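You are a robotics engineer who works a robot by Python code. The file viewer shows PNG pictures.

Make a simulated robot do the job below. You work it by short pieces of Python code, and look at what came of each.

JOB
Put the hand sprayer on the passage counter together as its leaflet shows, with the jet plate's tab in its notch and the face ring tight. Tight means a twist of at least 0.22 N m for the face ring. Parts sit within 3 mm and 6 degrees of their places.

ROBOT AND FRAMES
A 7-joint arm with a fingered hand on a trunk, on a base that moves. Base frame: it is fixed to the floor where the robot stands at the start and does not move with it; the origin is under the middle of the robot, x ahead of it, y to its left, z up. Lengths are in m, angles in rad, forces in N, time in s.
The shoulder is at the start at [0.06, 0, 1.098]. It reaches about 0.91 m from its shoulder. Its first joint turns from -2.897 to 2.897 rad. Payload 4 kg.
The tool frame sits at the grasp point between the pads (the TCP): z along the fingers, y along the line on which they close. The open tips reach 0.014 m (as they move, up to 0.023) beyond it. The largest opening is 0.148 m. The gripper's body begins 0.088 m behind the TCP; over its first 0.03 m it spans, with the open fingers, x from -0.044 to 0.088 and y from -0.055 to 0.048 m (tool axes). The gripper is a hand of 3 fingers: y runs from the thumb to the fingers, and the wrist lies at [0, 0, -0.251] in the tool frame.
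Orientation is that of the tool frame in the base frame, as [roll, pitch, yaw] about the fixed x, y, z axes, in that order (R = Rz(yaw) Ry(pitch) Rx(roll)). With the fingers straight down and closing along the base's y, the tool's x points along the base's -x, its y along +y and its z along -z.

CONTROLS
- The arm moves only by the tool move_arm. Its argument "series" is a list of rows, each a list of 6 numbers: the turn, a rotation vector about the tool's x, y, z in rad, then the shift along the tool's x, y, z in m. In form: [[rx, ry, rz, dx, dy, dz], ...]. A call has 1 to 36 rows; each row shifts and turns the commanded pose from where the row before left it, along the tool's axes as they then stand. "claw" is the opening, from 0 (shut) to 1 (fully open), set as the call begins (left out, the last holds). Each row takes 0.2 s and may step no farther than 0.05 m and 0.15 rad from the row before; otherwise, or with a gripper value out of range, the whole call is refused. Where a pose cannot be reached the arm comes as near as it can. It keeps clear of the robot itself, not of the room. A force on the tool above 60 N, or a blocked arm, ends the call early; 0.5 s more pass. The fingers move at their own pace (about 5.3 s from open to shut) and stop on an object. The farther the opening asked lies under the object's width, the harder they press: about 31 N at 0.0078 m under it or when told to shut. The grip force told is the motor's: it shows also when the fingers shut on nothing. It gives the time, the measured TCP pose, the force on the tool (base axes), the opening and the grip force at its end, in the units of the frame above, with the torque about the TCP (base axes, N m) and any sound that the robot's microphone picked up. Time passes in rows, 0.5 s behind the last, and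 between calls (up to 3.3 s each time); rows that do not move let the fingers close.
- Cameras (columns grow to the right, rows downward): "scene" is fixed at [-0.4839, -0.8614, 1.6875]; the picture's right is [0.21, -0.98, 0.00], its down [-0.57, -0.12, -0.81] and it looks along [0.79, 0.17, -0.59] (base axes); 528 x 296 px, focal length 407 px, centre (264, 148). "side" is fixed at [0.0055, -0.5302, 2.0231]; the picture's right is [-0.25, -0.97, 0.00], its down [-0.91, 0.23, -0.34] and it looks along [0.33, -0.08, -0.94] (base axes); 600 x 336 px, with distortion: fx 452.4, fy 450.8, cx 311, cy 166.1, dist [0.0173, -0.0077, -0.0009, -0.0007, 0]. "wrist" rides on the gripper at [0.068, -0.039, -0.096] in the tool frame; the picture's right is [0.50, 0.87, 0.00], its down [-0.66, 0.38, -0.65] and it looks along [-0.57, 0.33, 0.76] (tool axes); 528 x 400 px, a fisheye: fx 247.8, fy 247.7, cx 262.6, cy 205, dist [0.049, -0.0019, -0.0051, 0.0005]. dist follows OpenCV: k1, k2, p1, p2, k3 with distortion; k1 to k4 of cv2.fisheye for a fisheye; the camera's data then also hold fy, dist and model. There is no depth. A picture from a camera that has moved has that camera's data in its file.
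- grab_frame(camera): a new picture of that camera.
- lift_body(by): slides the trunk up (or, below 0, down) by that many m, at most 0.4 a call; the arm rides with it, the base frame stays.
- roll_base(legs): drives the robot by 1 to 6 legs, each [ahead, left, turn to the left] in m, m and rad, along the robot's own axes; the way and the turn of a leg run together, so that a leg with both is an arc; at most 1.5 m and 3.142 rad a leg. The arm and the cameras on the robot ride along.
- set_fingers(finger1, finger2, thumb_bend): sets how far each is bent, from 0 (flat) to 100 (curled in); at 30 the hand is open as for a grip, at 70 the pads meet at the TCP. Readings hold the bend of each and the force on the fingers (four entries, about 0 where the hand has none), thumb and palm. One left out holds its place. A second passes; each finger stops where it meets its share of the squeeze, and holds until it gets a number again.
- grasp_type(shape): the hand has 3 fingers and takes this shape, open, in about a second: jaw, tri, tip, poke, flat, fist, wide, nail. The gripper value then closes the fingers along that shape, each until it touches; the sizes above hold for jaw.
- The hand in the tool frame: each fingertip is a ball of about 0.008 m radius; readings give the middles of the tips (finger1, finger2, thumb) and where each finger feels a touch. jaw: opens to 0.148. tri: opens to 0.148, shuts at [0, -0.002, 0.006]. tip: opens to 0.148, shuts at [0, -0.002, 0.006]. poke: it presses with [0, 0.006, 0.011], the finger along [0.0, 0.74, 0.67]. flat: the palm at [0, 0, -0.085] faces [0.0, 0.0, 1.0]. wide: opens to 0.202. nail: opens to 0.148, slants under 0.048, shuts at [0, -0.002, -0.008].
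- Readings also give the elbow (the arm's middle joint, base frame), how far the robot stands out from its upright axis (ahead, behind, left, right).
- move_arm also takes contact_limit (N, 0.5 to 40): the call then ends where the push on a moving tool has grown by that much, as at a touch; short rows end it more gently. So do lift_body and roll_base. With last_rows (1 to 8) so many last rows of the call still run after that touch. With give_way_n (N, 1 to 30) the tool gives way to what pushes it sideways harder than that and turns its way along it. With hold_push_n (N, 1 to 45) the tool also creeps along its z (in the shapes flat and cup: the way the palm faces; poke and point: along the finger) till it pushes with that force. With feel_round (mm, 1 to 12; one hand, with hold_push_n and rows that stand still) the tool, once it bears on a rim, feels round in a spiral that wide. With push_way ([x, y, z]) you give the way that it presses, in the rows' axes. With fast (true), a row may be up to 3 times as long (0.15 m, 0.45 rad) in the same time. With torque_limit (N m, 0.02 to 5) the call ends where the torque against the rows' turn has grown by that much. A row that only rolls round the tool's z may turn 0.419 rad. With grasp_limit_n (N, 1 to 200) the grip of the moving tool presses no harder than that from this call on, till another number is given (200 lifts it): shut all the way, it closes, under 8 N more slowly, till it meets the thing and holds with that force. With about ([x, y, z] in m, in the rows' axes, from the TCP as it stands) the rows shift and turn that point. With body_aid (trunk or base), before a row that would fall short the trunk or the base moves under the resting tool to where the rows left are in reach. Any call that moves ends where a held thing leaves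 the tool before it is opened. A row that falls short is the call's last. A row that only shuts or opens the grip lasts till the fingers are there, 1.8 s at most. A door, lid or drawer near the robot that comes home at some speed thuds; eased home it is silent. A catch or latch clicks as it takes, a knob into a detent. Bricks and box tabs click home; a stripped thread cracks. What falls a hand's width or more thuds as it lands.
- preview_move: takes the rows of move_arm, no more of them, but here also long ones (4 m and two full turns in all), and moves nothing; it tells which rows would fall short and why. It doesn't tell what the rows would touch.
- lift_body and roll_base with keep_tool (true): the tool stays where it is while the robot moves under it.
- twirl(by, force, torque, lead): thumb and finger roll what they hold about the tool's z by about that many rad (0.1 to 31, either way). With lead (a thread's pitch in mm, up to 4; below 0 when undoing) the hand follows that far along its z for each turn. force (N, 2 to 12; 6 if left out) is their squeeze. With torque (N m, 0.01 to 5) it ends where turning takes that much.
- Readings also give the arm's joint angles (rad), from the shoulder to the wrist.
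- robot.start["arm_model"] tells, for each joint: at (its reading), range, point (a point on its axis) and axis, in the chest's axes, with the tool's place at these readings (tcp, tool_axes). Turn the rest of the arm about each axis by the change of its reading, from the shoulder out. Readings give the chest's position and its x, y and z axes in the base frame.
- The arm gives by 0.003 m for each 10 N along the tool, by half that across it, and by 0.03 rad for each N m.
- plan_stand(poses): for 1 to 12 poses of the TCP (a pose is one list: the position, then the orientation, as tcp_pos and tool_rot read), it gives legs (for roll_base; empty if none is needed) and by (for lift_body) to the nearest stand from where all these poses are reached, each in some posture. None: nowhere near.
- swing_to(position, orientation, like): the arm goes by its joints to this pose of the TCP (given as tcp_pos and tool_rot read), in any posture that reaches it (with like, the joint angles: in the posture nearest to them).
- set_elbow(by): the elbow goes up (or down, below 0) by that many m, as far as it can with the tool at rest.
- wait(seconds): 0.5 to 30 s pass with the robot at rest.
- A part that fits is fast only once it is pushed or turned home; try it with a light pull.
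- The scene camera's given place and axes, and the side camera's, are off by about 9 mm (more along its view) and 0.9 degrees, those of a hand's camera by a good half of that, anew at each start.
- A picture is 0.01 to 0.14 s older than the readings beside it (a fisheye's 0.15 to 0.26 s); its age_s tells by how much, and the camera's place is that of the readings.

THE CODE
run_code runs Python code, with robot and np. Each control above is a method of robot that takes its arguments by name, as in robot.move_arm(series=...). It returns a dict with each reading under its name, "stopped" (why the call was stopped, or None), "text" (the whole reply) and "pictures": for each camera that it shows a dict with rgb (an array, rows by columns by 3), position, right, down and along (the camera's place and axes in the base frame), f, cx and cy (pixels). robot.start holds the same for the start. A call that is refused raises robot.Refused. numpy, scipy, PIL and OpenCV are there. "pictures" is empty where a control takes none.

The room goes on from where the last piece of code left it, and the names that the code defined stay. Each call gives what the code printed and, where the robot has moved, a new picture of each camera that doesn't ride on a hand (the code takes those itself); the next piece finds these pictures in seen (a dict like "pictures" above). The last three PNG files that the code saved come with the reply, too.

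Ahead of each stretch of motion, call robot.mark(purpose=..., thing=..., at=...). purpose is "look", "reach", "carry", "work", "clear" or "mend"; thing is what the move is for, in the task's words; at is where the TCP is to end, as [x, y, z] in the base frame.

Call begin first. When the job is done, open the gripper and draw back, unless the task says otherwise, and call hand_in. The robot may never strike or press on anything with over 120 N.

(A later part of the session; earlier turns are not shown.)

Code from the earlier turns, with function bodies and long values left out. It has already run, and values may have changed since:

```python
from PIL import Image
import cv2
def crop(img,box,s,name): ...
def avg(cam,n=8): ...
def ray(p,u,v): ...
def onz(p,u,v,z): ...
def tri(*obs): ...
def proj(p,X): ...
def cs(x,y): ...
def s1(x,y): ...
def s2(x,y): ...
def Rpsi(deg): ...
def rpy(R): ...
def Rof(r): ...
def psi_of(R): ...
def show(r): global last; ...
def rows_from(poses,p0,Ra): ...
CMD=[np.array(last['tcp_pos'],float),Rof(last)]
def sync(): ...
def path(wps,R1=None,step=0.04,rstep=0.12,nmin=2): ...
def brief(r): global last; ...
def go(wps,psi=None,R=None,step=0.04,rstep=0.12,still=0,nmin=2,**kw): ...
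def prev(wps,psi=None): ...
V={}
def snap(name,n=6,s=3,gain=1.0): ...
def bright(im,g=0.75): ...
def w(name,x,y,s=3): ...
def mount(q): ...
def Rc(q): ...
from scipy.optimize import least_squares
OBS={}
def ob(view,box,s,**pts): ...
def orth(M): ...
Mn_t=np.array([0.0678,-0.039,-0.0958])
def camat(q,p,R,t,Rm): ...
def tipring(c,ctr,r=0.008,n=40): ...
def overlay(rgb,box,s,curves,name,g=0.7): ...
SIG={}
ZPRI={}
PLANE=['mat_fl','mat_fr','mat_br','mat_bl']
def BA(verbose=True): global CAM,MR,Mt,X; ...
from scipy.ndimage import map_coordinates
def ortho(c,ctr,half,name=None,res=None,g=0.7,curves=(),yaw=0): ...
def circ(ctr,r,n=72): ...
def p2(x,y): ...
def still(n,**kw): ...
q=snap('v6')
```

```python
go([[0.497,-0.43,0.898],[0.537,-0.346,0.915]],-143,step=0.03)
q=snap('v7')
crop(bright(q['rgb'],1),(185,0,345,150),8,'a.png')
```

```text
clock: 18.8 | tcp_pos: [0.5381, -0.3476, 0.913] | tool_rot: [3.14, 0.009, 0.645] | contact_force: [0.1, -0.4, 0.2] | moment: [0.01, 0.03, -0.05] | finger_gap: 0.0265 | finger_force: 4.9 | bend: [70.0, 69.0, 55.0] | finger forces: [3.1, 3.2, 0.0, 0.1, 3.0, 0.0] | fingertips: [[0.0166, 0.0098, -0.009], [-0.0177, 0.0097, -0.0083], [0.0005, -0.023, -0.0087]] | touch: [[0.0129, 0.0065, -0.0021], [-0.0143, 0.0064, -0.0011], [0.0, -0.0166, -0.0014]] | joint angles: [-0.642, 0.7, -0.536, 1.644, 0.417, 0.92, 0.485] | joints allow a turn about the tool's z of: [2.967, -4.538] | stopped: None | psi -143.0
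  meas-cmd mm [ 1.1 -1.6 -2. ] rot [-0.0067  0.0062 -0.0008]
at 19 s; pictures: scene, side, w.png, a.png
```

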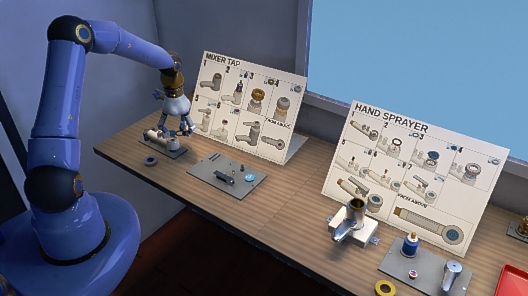

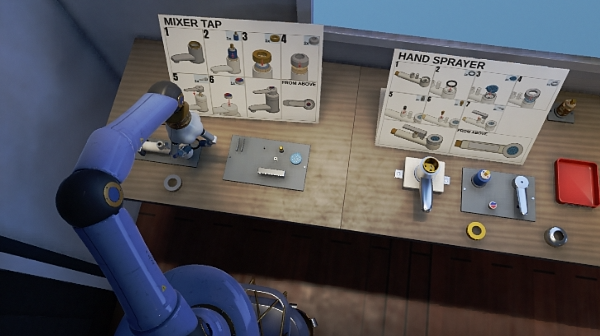

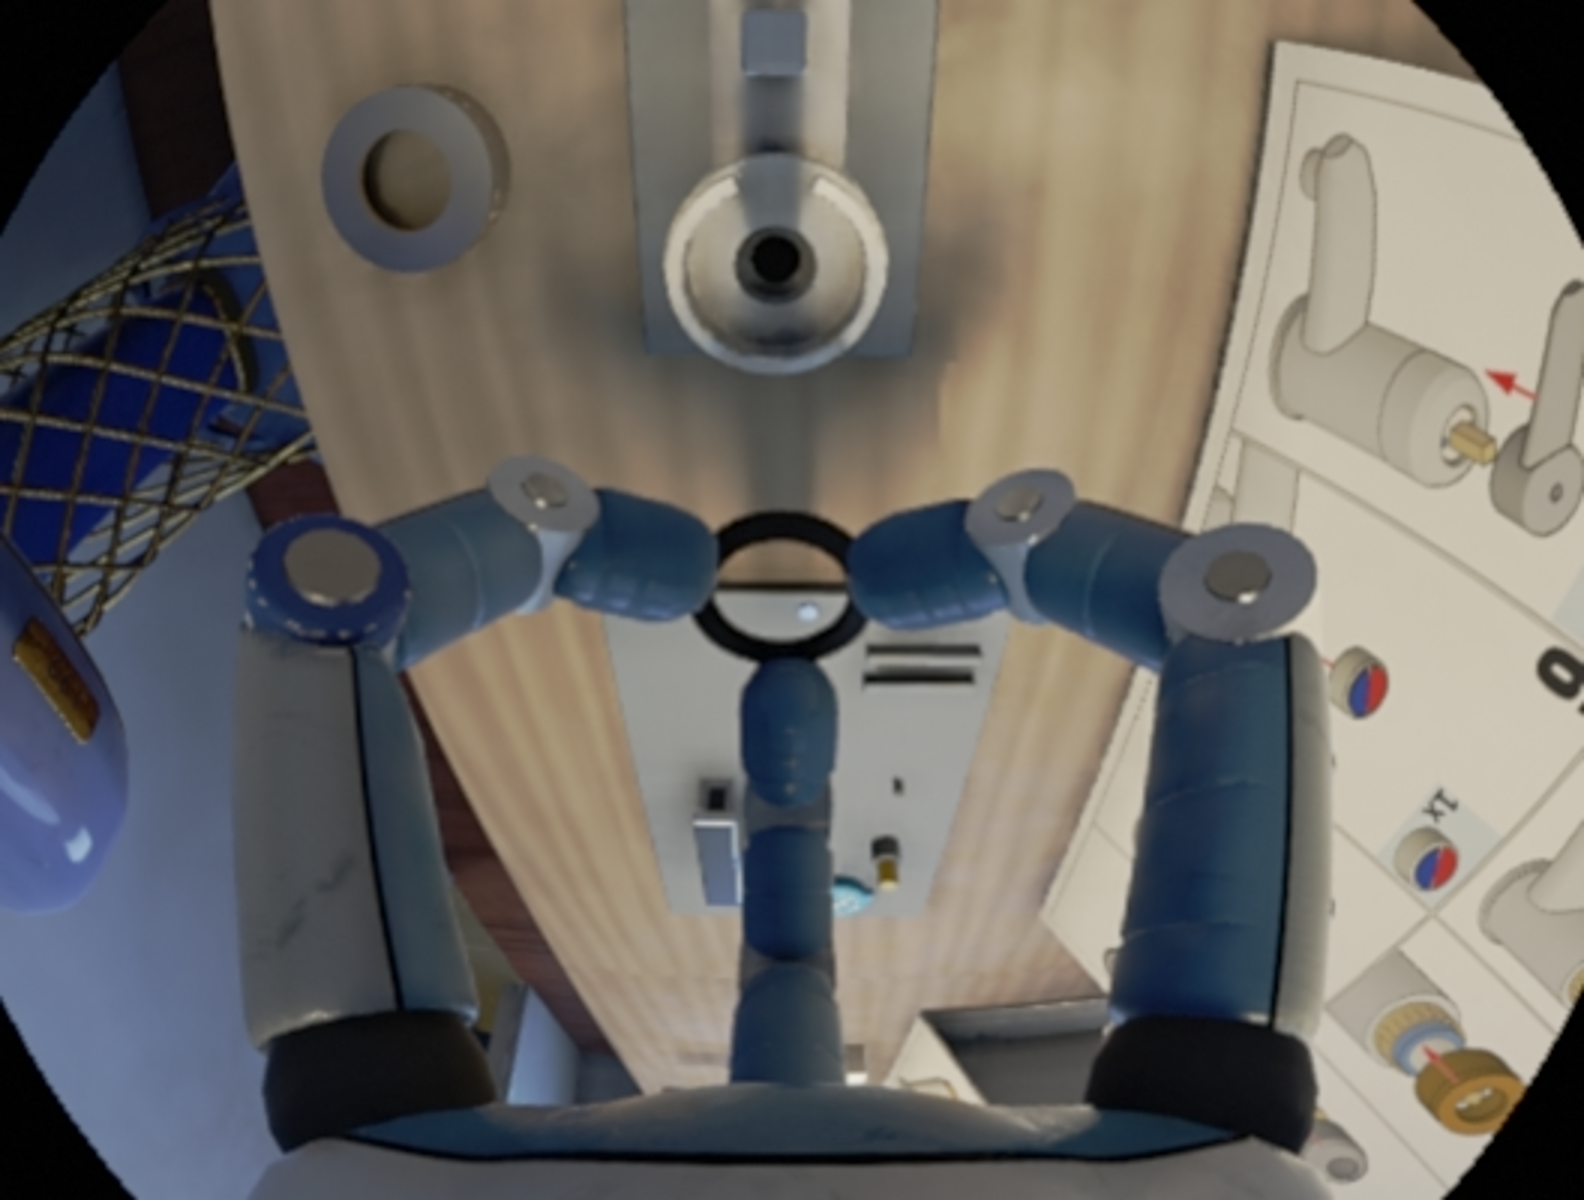

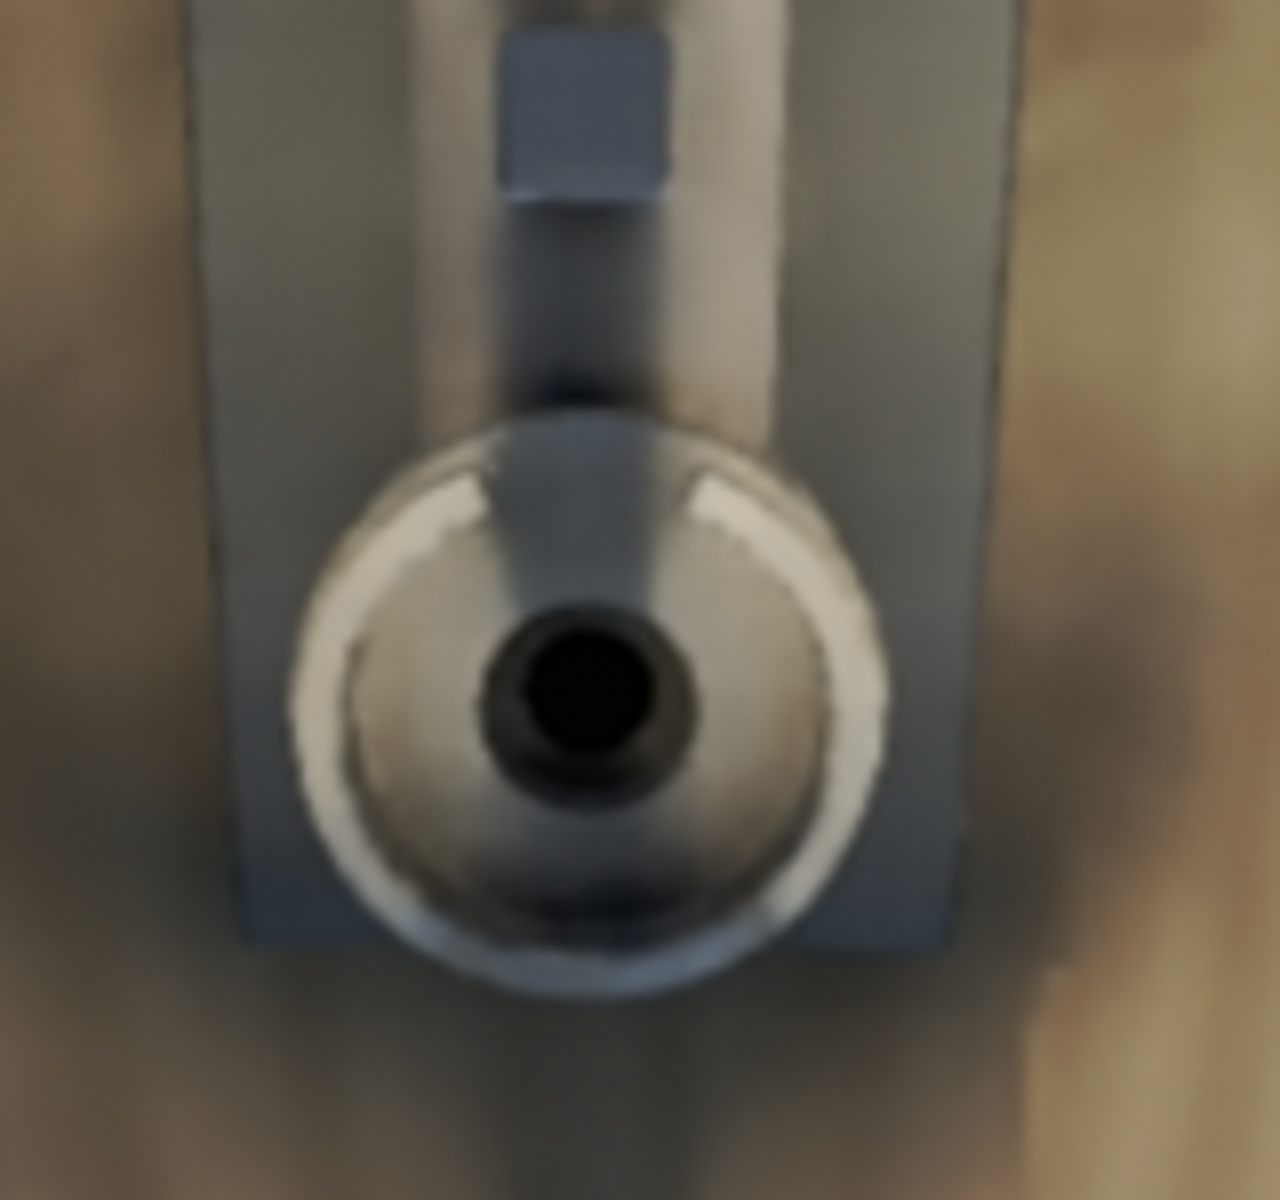

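```python
ob('v4',(0,0),3,mat_fl=(678,76),scr_l=(1066,404),scr_r=(547,944),seal=(782,596),jet=(632,952),lev_br=(496,926),spring=(686,887))
ob('v6',(0,0),3,mat_fl=(708,70),mat_bl=(1252,495),scr_l=(1021,331),scr_r=(564,866),jet=(646,868),lev_br=(521,826),lev_fr=(467,804),spring=(698,785),pl_br=(1392,79))
ob('v7',(0,0),3,scr_l=(808,612),mat_fr=(672,914),mat_br=(925,917),plunger=(888,888),ring=(408,178))
ob('v7',(185,0),8,pl_fr=(246,943),pl_br=(951,950),post=(584,112),head=(589,722),hole=(588,707),nt1=(484,506),nt2=(690,510))
for k in PLANE: ZPRI[k]=(0.8272,0.0015)
BA()
c=CAM['v7']
def p7(x,y): return (185+x/8-.5,y/8-.5)
z=X['head'][2]
for nm,a,b,z in [('out',(291,715),(888,715),z),('in',(343,715),(832,715),z),('hole',(478,707),(699,707),z-.005),('post',(499,110),(671,110),X['post'][2]),('post',(585,28),(585,195),X['post'][2])]:
    print(nm,np.linalg.norm(onz(c,*p7(*a),z)-onz(c,*p7(*b),z)))
```

```text
cost 68.86940978281592 224 mount [ 1.  -0.3 -3.6  6.6 -0.8 -7.2] sd [0.7 0.8 0.9 1.5 1.3 1.9]
mat_fl [ 0.4533 -0.3895  0.8269] [0.7 0.7 0.8]
mat_fr [ 0.3641 -0.5998  0.8269] [0.6 0.6 0.8]
mat_br [ 0.4927 -0.6544  0.827 ] [0.7 0.7 0.8]
mat_bl [ 0.5811 -0.4431  0.827 ] [0.8 0.8 0.8]
scr_l [ 0.5146 -0.4222  0.8288] [0.7 0.7 0.9]
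scr_r [ 0.4303 -0.6211  0.8294] [0.6 0.7 0.9]
seal [ 0.4799 -0.466   0.8289] [0.7 0.7 0.9]
jet [ 0.4591 -0.6037  0.8355] [0.6 0.7 0.9]
lev_fl [ 0.4401 -0.489   0.8504] [0.7 0.7 1.3]
lev_bl [ 0.4545 -0.4951  0.8506] [0.7 0.7 1.3]
lev_fr [ 0.411  -0.5572  0.8508] [0.6 0.8 0.9]
lev_br [ 0.4256 -0.5635  0.851 ] [0.6 0.7 0.9]
pin [ 0.515  -0.5232  0.8296] [0.9 0.9 1.6]
rail1 [ 0.527  -0.445   0.8322] [1.  0.8 1.8]
rail2 [ 0.5218 -0.4579  0.8317] [1.  0.8 1.7]
plunger [ 0.4952 -0.5695  0.8508] [0.7 0.8 0.9]
pl_fr [ 0.5077 -0.3243  0.8257] [0.8 0.8 1. ]
pl_br [ 0.5712 -0.3506  0.8265] [0.8 0.8 0.9]
pl_fl [ 0.5787 -0.1558  0.8268] [2.2 1.5 1.9]
ring [ 0.4775 -0.2536  0.8315] [0.9 0.8 1. ]
head [ 0.5535 -0.306   0.8735] [0.9 0.9 2.1]
bore [ 0.579  -0.2469  0.8784] [4.6 2.3 4.4]
post [ 0.5694 -0.2685  0.8891] [0.9 0.9 2.4]
spring [ 0.4713 -0.5468  0.8412] [0.6 0.8 0.9]
v0 [-0.0328 -0.5686  1.1059] [ 1.3 -0.   0.5] [ 1.3 -0.   0.5]
v1 [ 0.3609 -0.5326  1.0216] [-0.  -0.6 -1. ] [0.9 2.4 1.6]
v2 [ 0.4588 -0.4766  0.9544] [ 1.4  0.4 -0.6] [ 0.8  1.4 -0.6]
vs [ 0.0959 -0.2945  1.1062] [ 0.4 -0.7 -0.2] None
v3 [ 0.4802 -0.467   0.8602] [-0.9 -0.   0.2] [ 1.2 -0.5  0.2]
v4 [ 0.4806 -0.4653  0.8275] [ 1.  -0.2  0.1] [ 1.  -0.2  0.1]
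v6 [ 0.4801 -0.4665  0.8568] [ 0.1  0.  -0.1] [ 0.4 -1.2 -0.7]
v7 [ 0.539  -0.3472  0.9129] [ 0.9  0.4 -0.1] [ 2.  -1.2 -2.1]
out 0.04128175190519093
in 0.03376026458561921
hole 0.01573943324047277
post 0.009430808029296495
post 0.009643336186051505
at 19 s; pictures: none, as the robot has not moved
```

```python
def toolcam(q): return camat(q,np.zeros(3),np.eye(3),Mt,MR)
def fitcirc(c,ctr,r,sign,arcs=((0,360),),win=0.0015,chan=None,fixr=False,it=3,ret=False,da=4):
    g=c['rgb'].mean(2) if chan is None else chan(c['rgb'])
    ctr=np.array(ctr,float);th=np.radians(np.concatenate([np.arange(a,b,da) for a,b in arcs]))
    D=np.stack([np.cos(th),np.sin(th),0*th],1)
    for _ in range(it):
        ds=np.linspace(-win,win,61);Pp=ctr+D[:,None]*(r+ds)[None,:,None]
        uv=proj(c,Pp.reshape(-1,3));I=map_coordinates(g,[uv[:,1],uv[:,0]],order=3,mode='nearest').reshape(len(th),-1)
        G=np.gradient(I,axis=1);G=np.abs(G) if sign==0 else G*sign
        j=G.argmax(1);ok=(j>1)&(j<59);E=Pp[np.arange(len(th)),j][ok]
        s=least_squares(lambda x:(np.linalg.norm(E[:,:2]-x[:2],axis=1)-(r if fixr else x[2]))*1e3,[*ctr[:2],r],loss='cauchy',f_scale=0.15,x_scale=1e-3)
        ctr[:2]=s.x[:2];r=r if fixr else s.x[2]
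    print('  circle',(ctr*1e3).round(2),'dia %.2f'%(2e3*r),'med res %.2f'%np.median(np.abs(s.fun)),ok.sum(),'/',len(ok))
    return (ctr,r,E) if ret else (ctr,r)
c=toolcam(V['v4']);print(onz(c,782/3-.5,596/3-.5,-0.001))
for z in [0,-0.003]:
    fitcirc(c,onz(c,782/3-.5,596/3-.5,z),0.0155,1); fitcirc(c,onz(c,782/3-.5,596/3-.5,z),0.011,-1)
c=toolcam(V['v6'])
so,_=fitcirc(c,onz(c,782/3-.5,591/3-.5,-0.001),0.011,-1)
R=Rpsi(-143);off=R@so;print(off)
tgt=np.r_[X['head'][:2]-off[:2],0.884]
d=tgt-CAM['v7']['tcp']
go([CMD[0]+d*[.7,.7,.4],CMD[0]+d],step=0.015)
q=snap('v8')
crop(bright(q['rgb'],.8),(185,90,345,240),8,'a.png')
```

```text
[-0.00112289 -0.00023972 -0.001     ]
  circle [-2.52  0.7   0.  ] dia 33.50 med res 0.18 73 / 90
  circle [-2.78  0.65  0.  ] dia 22.50 med res 0.15 90 / 90
  circle [-0.39 -0.5  -3.  ] dia 32.53 med res 0.21 86 / 90
  circle [-0.63 -0.55 -3.  ] dia 21.81 med res 0.15 90 / 90
  circle [-0.75 -0.72 -1.  ] dia 22.16 med res 0.17 90 / 90
[-0.00102763  0.00012123  0.001     ]
clock: 20.2 | tcp_pos: [0.5533, -0.3046, 0.8843] | tool_rot: [3.14, 0.007, 0.647] | contact_force: [0.5, 0.1, 0.3] | moment: [0.03, -0.01, 0.04] | finger_gap: 0.0265 | finger_force: 5.2 | bend: [70.0, 69.0, 55.0] | finger forces: [2.7, 3.4, 0.1, 0.1, 3.6, 0.0] | fingertips: [[0.0171, 0.0088, -0.0091], [-0.0185, 0.0096, -0.0097], [0.0005, -0.023, -0.0087]] | touch: [[0.0126, 0.0067, -0.0014], [-0.0158, 0.0051, -0.0021], [0.0004, -0.0173, -0.0024]] | joint angles: [-0.712, 0.78, -0.527, 1.607, 0.466, 0.887, 0.545] | joints allow a turn about the tool's z of: [2.793, -4.538] | stopped: None | psi -142.9
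  meas-cmd mm [ 0.8  0.4 -1.8] rot [-0.0055  0.0046  0.0012]
at 20 s; pictures: scene, side, w.png, a.png
```

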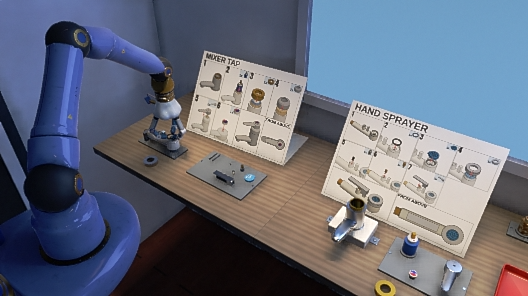

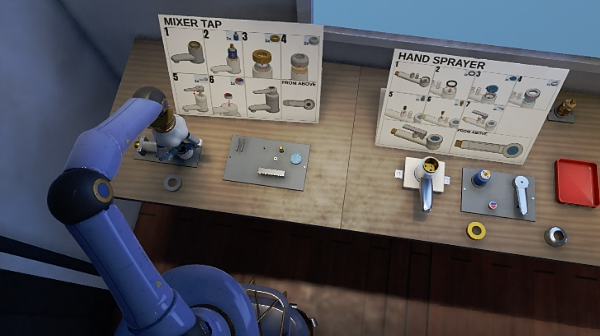

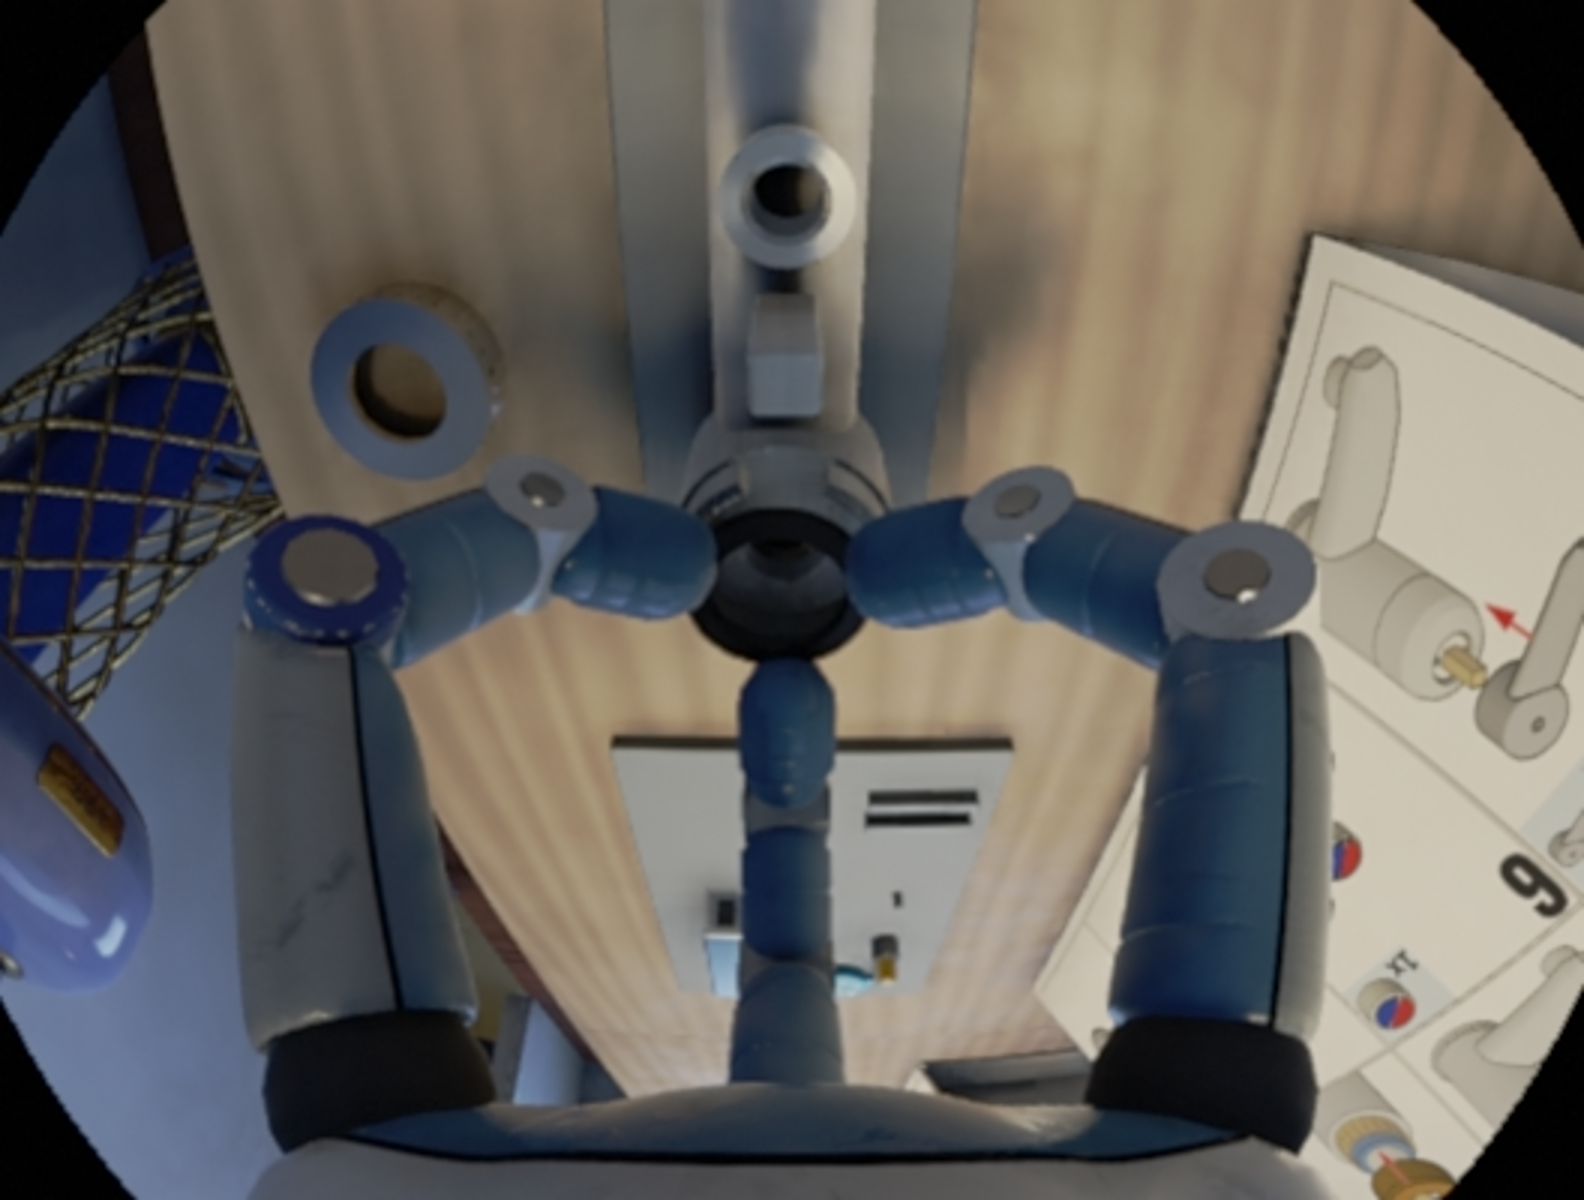

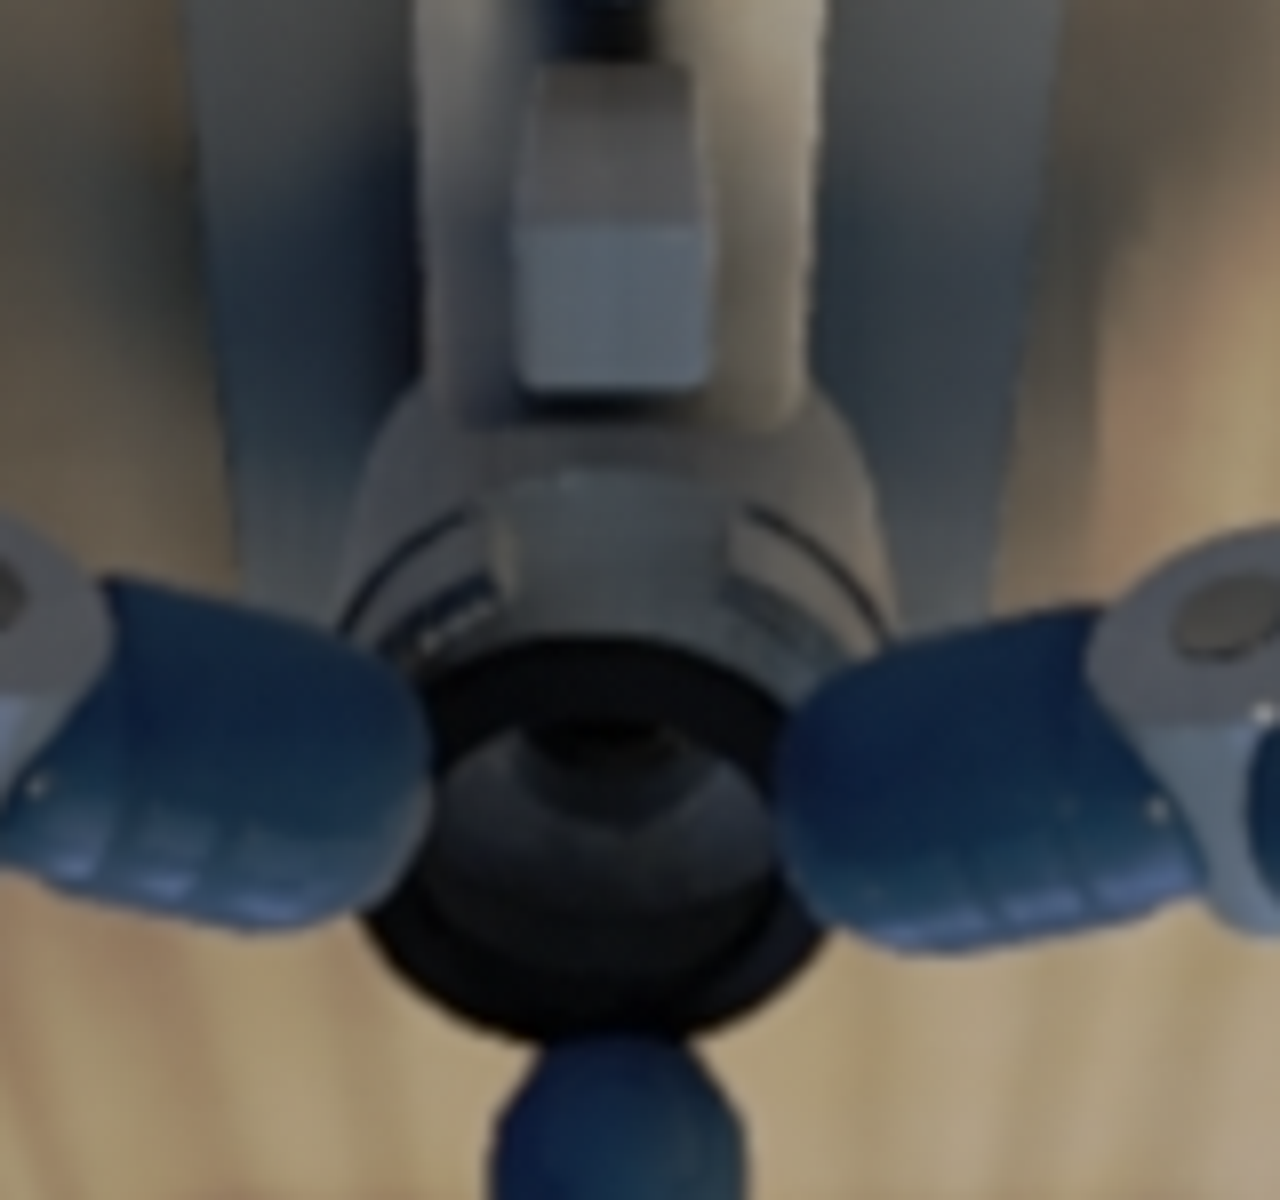

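```python
def zoom(rgb,box,s,name,lo=None,hi=None,g=0.8):
    sub=rgb[box[1]:box[3],box[0]:box[2]].astype(np.float32)
    lo=np.percentile(sub,0.5) if lo is None else lo;hi=np.percentile(sub,99.5) if hi is None else hi
    big=cv2.resize(sub,None,fx=s,fy=s,interpolation=cv2.INTER_CUBIC)
    im=(255*np.clip((big-lo)/(hi-lo),0,1)**g).astype(np.uint8)
    if name: Image.fromarray(im).save(name)
    return im
q=snap('v8',n=16)
zoom(V['v8']['rgb'],(222,110,302,190),14,'a.png',hi=120)
zoom(V['v7']['rgb'],(218,0,298,80),14,'b.png')
zoom(V['v8']['rgb'],(227,30,297,100),14,'c.png')
```

```text
at 20 s; pictures: a.png, b.png, c.png
```

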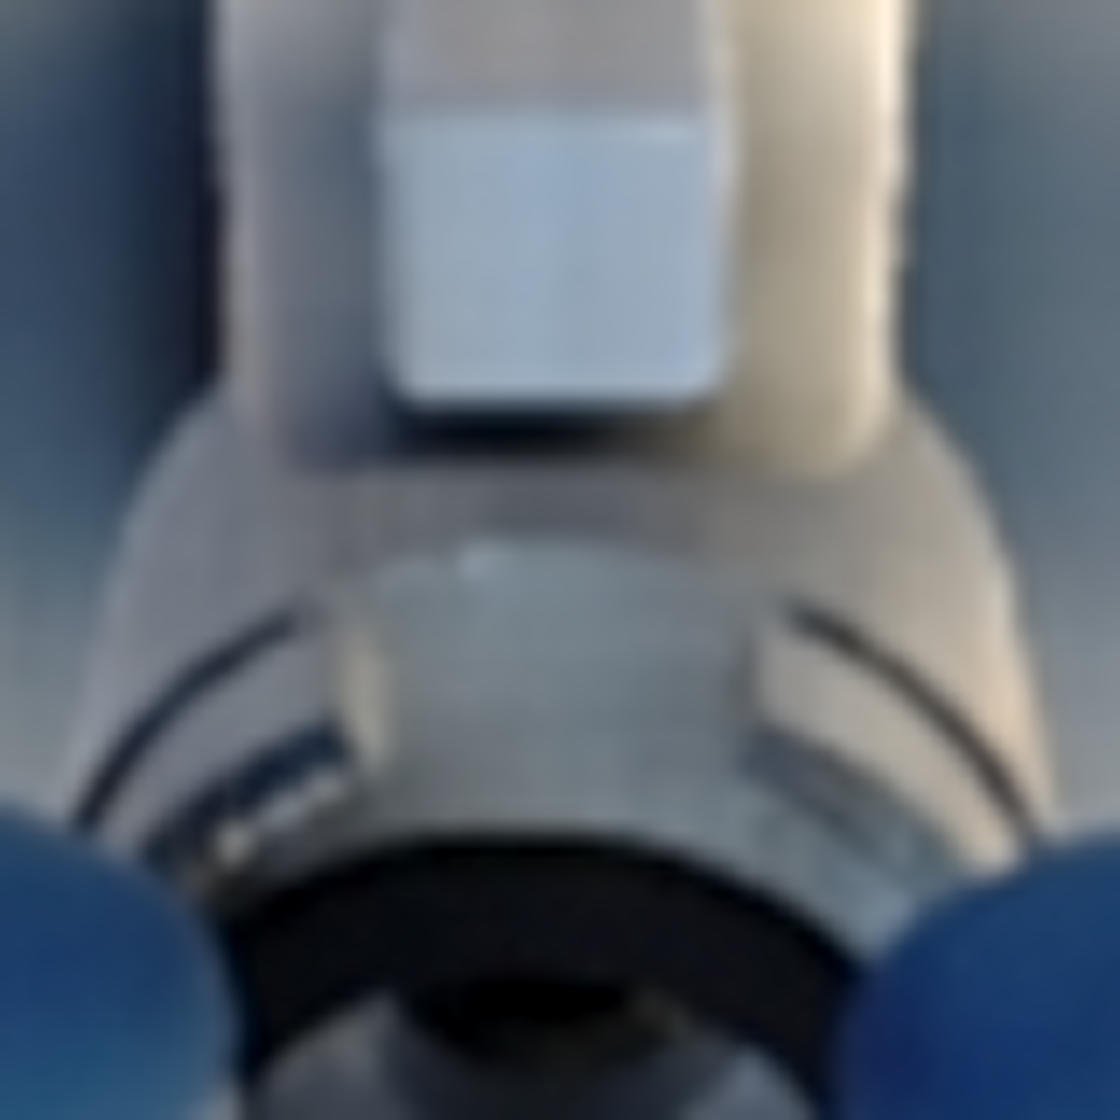

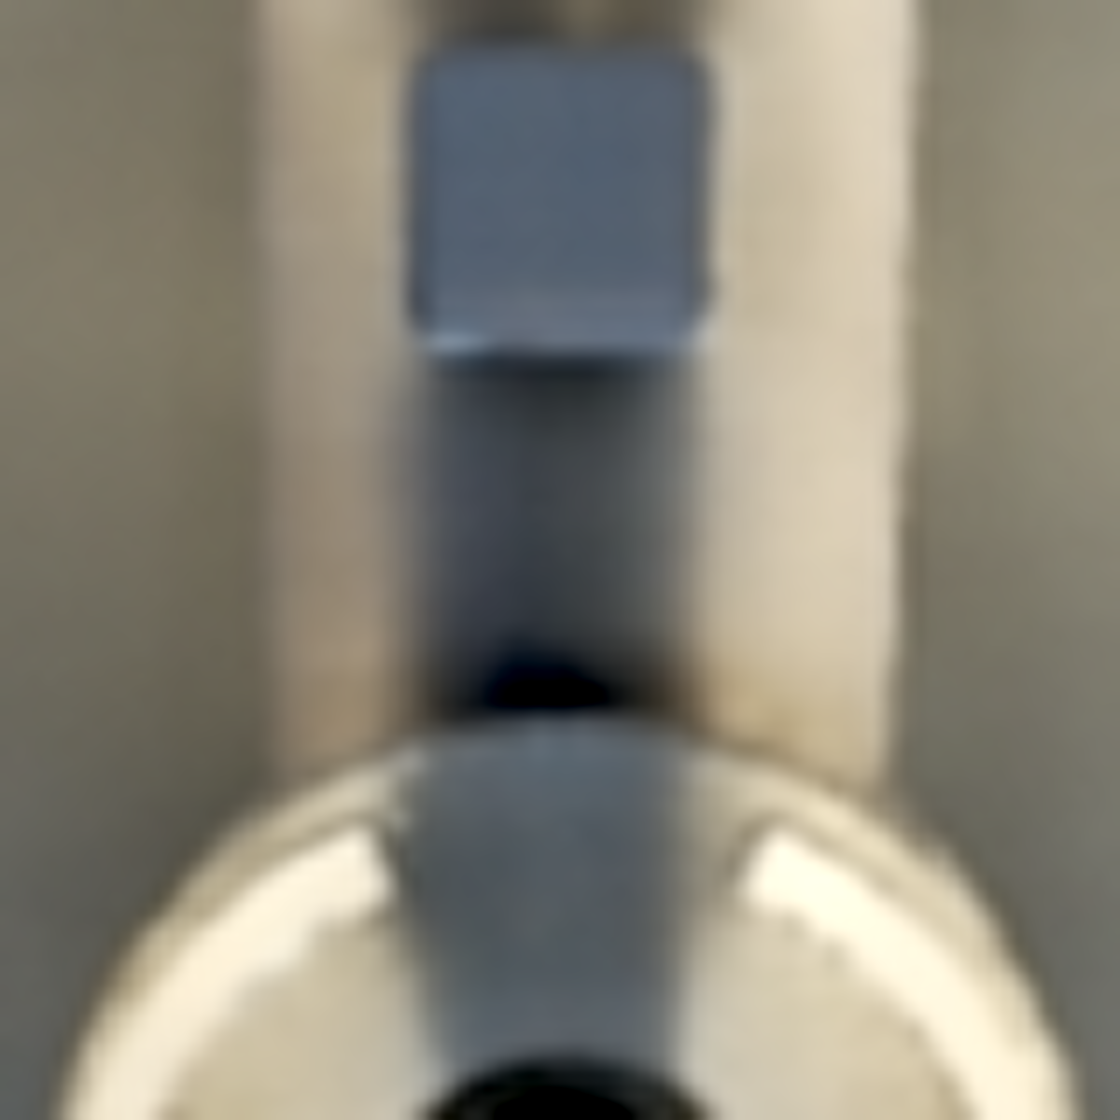

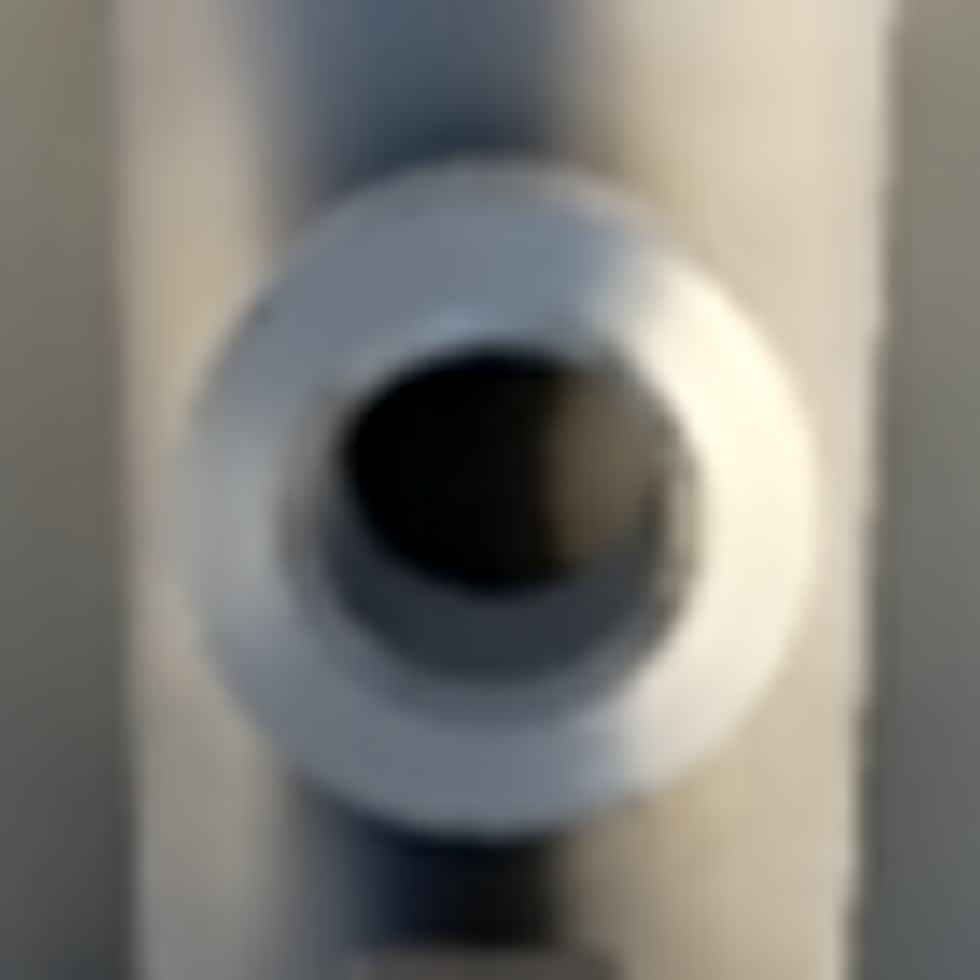

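```python
for k in ['nt1','nt2']: OBS.pop(('v7',k),None)
ob('v8',(222,110),14,nto1=(332,722),nto2=(762,720),post=(556,260),po1=(379,110),po2=(735,112),po3=(390,404),po4=(728,406),floorf=(548,540))
ob('v7',(218,0),14,nto1=(367,824),nto2=(775,828),post=(562,200),po1=(408,47),po2=(714,48),po3=(413,354),po4=(710,352),floorf=(563,713))
ob('v8',(227,30),14,bore=(494,516))
ob('v8',(0,0),3,mat_fl=(610,747),mat_bl=(1015,749),mat_fr=(675,991),mat_br=(920,995),plunger=(886,981),ring=(398,390))
for v in ('v7','v8'): SIG[(v,'floorf')]=1.;SIG[(v,'ring')]=.7
BA()
for z in [X['nto1'][2]]:
    fitcirc(CAM['v7'],np.r_[X['head'][:2],z],0.02,-1,arcs=((170,330),))
    fitcirc(CAM['v7'],np.r_[X['head'][:2],z],0.02,-1,arcs=((95,130),(200,290),(5,40)),win=.0008)
    fitcirc(CAM['v7'],np.r_[X['head'][:2],z],0.0168,1,arcs=((95,400),),win=.001)
fitcirc(CAM['v8'],X['bore'],0.009,0,arcs=((150,340),),win=.001)
fitcirc(CAM['v8'],X['bore'],0.0062,1,arcs=((150,340),),win=.0006)
fitcirc(CAM['v8'],X['bore']-[0,0,.001],0.005,1,win=.0006)
```

```text
cost 88.49375739638306 253 mount [ 1.1 -0.3 -3.8  6.4 -0.4 -7.5] sd [0.7 0.7 0.9 1.4 1.2 1.7]
mat_fl [ 0.4534 -0.3893  0.8268] [0.6 0.6 0.8]
mat_fr [ 0.3639 -0.5995  0.827 ] [0.5 0.6 0.8]
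mat_br [ 0.4927 -0.6544  0.8271] [0.6 0.7 0.8]
mat_bl [ 0.5815 -0.4429  0.8269] [0.6 0.6 0.8]
scr_l [ 0.5146 -0.422   0.8289] [0.6 0.6 0.9]
scr_r [ 0.4304 -0.621   0.8294] [0.5 0.6 0.9]
seal [ 0.4801 -0.4658  0.8289] [0.6 0.6 0.9]
jet [ 0.4592 -0.6036  0.8355] [0.5 0.6 0.9]
lev_fl [ 0.4401 -0.4888  0.8504] [0.6 0.6 1.3]
lev_bl [ 0.4546 -0.4949  0.8506] [0.6 0.7 1.3]
lev_fr [ 0.4111 -0.5571  0.8508] [0.6 0.7 0.9]
lev_br [ 0.4257 -0.5633  0.851 ] [0.5 0.7 0.9]
pin [ 0.5151 -0.523   0.8296] [0.8 0.8 1.6]
rail1 [ 0.5271 -0.4447  0.8322] [1.  0.7 1.8]
rail2 [ 0.5219 -0.4577  0.8317] [0.9 0.7 1.7]
plunger [ 0.4954 -0.5695  0.8504] [0.6 0.7 0.9]
pl_fr [ 0.5076 -0.3241  0.8259] [0.7 0.7 1. ]
pl_br [ 0.5712 -0.3504  0.8268] [0.7 0.7 0.9]
pl_fl [ 0.5788 -0.1556  0.827 ] [2.1 1.4 1.9]
ring [ 0.4771 -0.2536  0.8322] [0.8 0.7 1. ]
head [ 0.5534 -0.3058  0.8738] [0.8 0.8 2.1]
bore [ 0.5782 -0.2476  0.8796] [0.8 0.8 2.2]
post [ 0.5694 -0.2686  0.8905] [0.8 0.7 1.2]
spring [ 0.4714 -0.5466  0.8412] [0.5 0.8 0.9]
nto1 [ 0.5538 -0.286   0.8794] [0.8 0.8 1.3]
nto2 [ 0.5674 -0.292   0.8786] [0.7 0.8 1.3]
po1 [ 0.5669 -0.2621  0.8916] [0.8 0.7 1.3]
po2 [ 0.5757 -0.2659  0.8914] [0.8 0.7 1.3]
po3 [ 0.563  -0.2713  0.8897] [0.8 0.7 1.2]
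po4 [ 0.572  -0.275   0.8898] [0.8 0.8 1.2]
floorf [ 0.5617 -0.2858  0.8721] [0.9 1.  2.2]
v0 [-0.0328 -0.5687  1.106 ] [ 1.3 -0.1  0.6] [ 1.3 -0.1  0.6]
v1 [ 0.3608 -0.5326  1.0217] [-0.1 -0.6 -0.9] [0.8 2.4 1.7]
v2 [ 0.4588 -0.4765  0.9544] [ 1.4  0.5 -0.6] [ 0.8  1.5 -0.6]
vs [ 0.096  -0.2945  1.1062] [ 0.5 -0.7 -0.2] None
v3 [ 0.4803 -0.4669  0.8601] [-0.8  0.1  0.1] [ 1.3 -0.4  0.1]
v4 [ 0.4807 -0.4652  0.8274] [ 1.1 -0.1 -0. ] [ 1.1 -0.1 -0. ]
v6 [ 0.4802 -0.4664  0.8567] [ 0.2  0.1 -0.2] [ 0.5 -1.1 -0.8]
v7 [ 0.5388 -0.3471  0.9129] [ 0.7  0.5 -0.1] [ 1.8 -1.1 -2.1]
v8 [ 0.5541 -0.3056  0.8839] [ 0.8 -1.  -0.4] [ 1.5 -0.6 -2.2]
  res v8 mat_fr [ 1.4 -0.1]
  circle [ 553.68 -305.05  879.45] dia 38.85 med res 0.05 40 / 40
  circle [ 552.05 -308.74  879.45] dia 44.39 med res 0.21 32 / 41
  circle [ 553.66 -305.19  879.45] dia 33.10 med res 0.13 77 / 77
  circle [ 578.04 -247.99  879.64] dia 18.17 med res 0.05 42 / 48
  circle [ 577.99 -247.89  879.64] dia 12.07 med res 0.03 48 / 48
  circle [ 578.11 -247.79  878.64] dia 10.12 med res 0.04 76 / 90
at 20 s; pictures: none, as the robot has not moved
```

```python
HEAD=np.array([0.55367,-0.3051,0.879])
for v in ['v6','v7']:
    c=toolcam(V[v]); s_in,_=fitcirc(c,[-0.0007,-0.0007,-0.001],0.011,-1)
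for v in ['v6','v7','v8']:
    c=toolcam(V[v]); s_o,_=fitcirc(c,[-0.0007,-0.0007,-0.001],0.0163,1,arcs=((-55,-5),(85,125),(175,215)))
c=CAM['v8']; sp=c['tcp']+c['R']@s_o; print(sp,HEAD-sp)
```

```text
circle [-0.69 -0.62 -1.  ] dia 22.20 med res 0.18 90 / 90
  circle [-0.62 -0.65 -1.  ] dia 22.24 med res 0.15 88 / 90
  circle [-0.8  -0.64 -1.  ] dia 33.70 med res 0.09 33 / 33
  circle [-0.81 -0.54 -1.  ] dia 33.64 med res 0.05 33 / 33
  circle [-0.71 -1.1  -1.  ] dia 34.18 med res 0.13 33 / 33
[ 0.55285916 -0.30510393  0.88494016] [ 8.10842815e-04  3.92714759e-06 -5.94015982e-03]
at 20 s; pictures: none, as the robot has not moved
```

```python
robot.mark(purpose='carry',thing='seal ring',at=[0.5549,-0.3056,0.879])
go([CMD[0]+[0.0007,0,-0.0015],CMD[0]+[0.0007,0,-0.008]],step=0.001,contact_limit=2)
q=snap('v9',n=12);print(q['position']-q['R']@Mn_t)
zoom(q['rgb'],(205,120,320,235),10,'a.png',hi=130,g=.6)
```

```text
clock: 22.8 | tcp_pos: [0.5542, -0.3046, 0.8761] | tool_rot: [3.14, 0.007, 0.647] | contact_force: [-0.4, 0.6, 1.3] | moment: [0.03, 0.01, -0.01] | finger_gap: 0.0266 | finger_force: 5.1 | bend: [70.0, 69.0, 55.0] | finger forces: [3.0, 3.5, 0.1, 0.0, 4.1, 0.0] | fingertips: [[0.0171, 0.0088, -0.0091], [-0.0185, 0.0096, -0.0097], [0.0004, -0.0234, -0.0091]] | touch: [[0.0117, 0.0073, -0.0022], [-0.0137, 0.0045, -0.0025], [0.0012, -0.0175, -0.0018]] | joint angles: [-0.707, 0.792, -0.518, 1.609, 0.471, 0.871, 0.539] | joints allow a turn about the tool's z of: [2.793, -4.538] | stopped in row 10: the force on the tool changed by as much as was asked; the commanded pose now lies on the row's line, as far along as the tool got | stopped: stopped in row 10: the force on the tool changed by as much as was asked; the commanded pose now lies on the row's line, as far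 along as the tool got | psi -142.9
[ 0.55447024 -0.30451213  0.87683918]
at 23 s; pictures: scene, side, w.png, a.png
```

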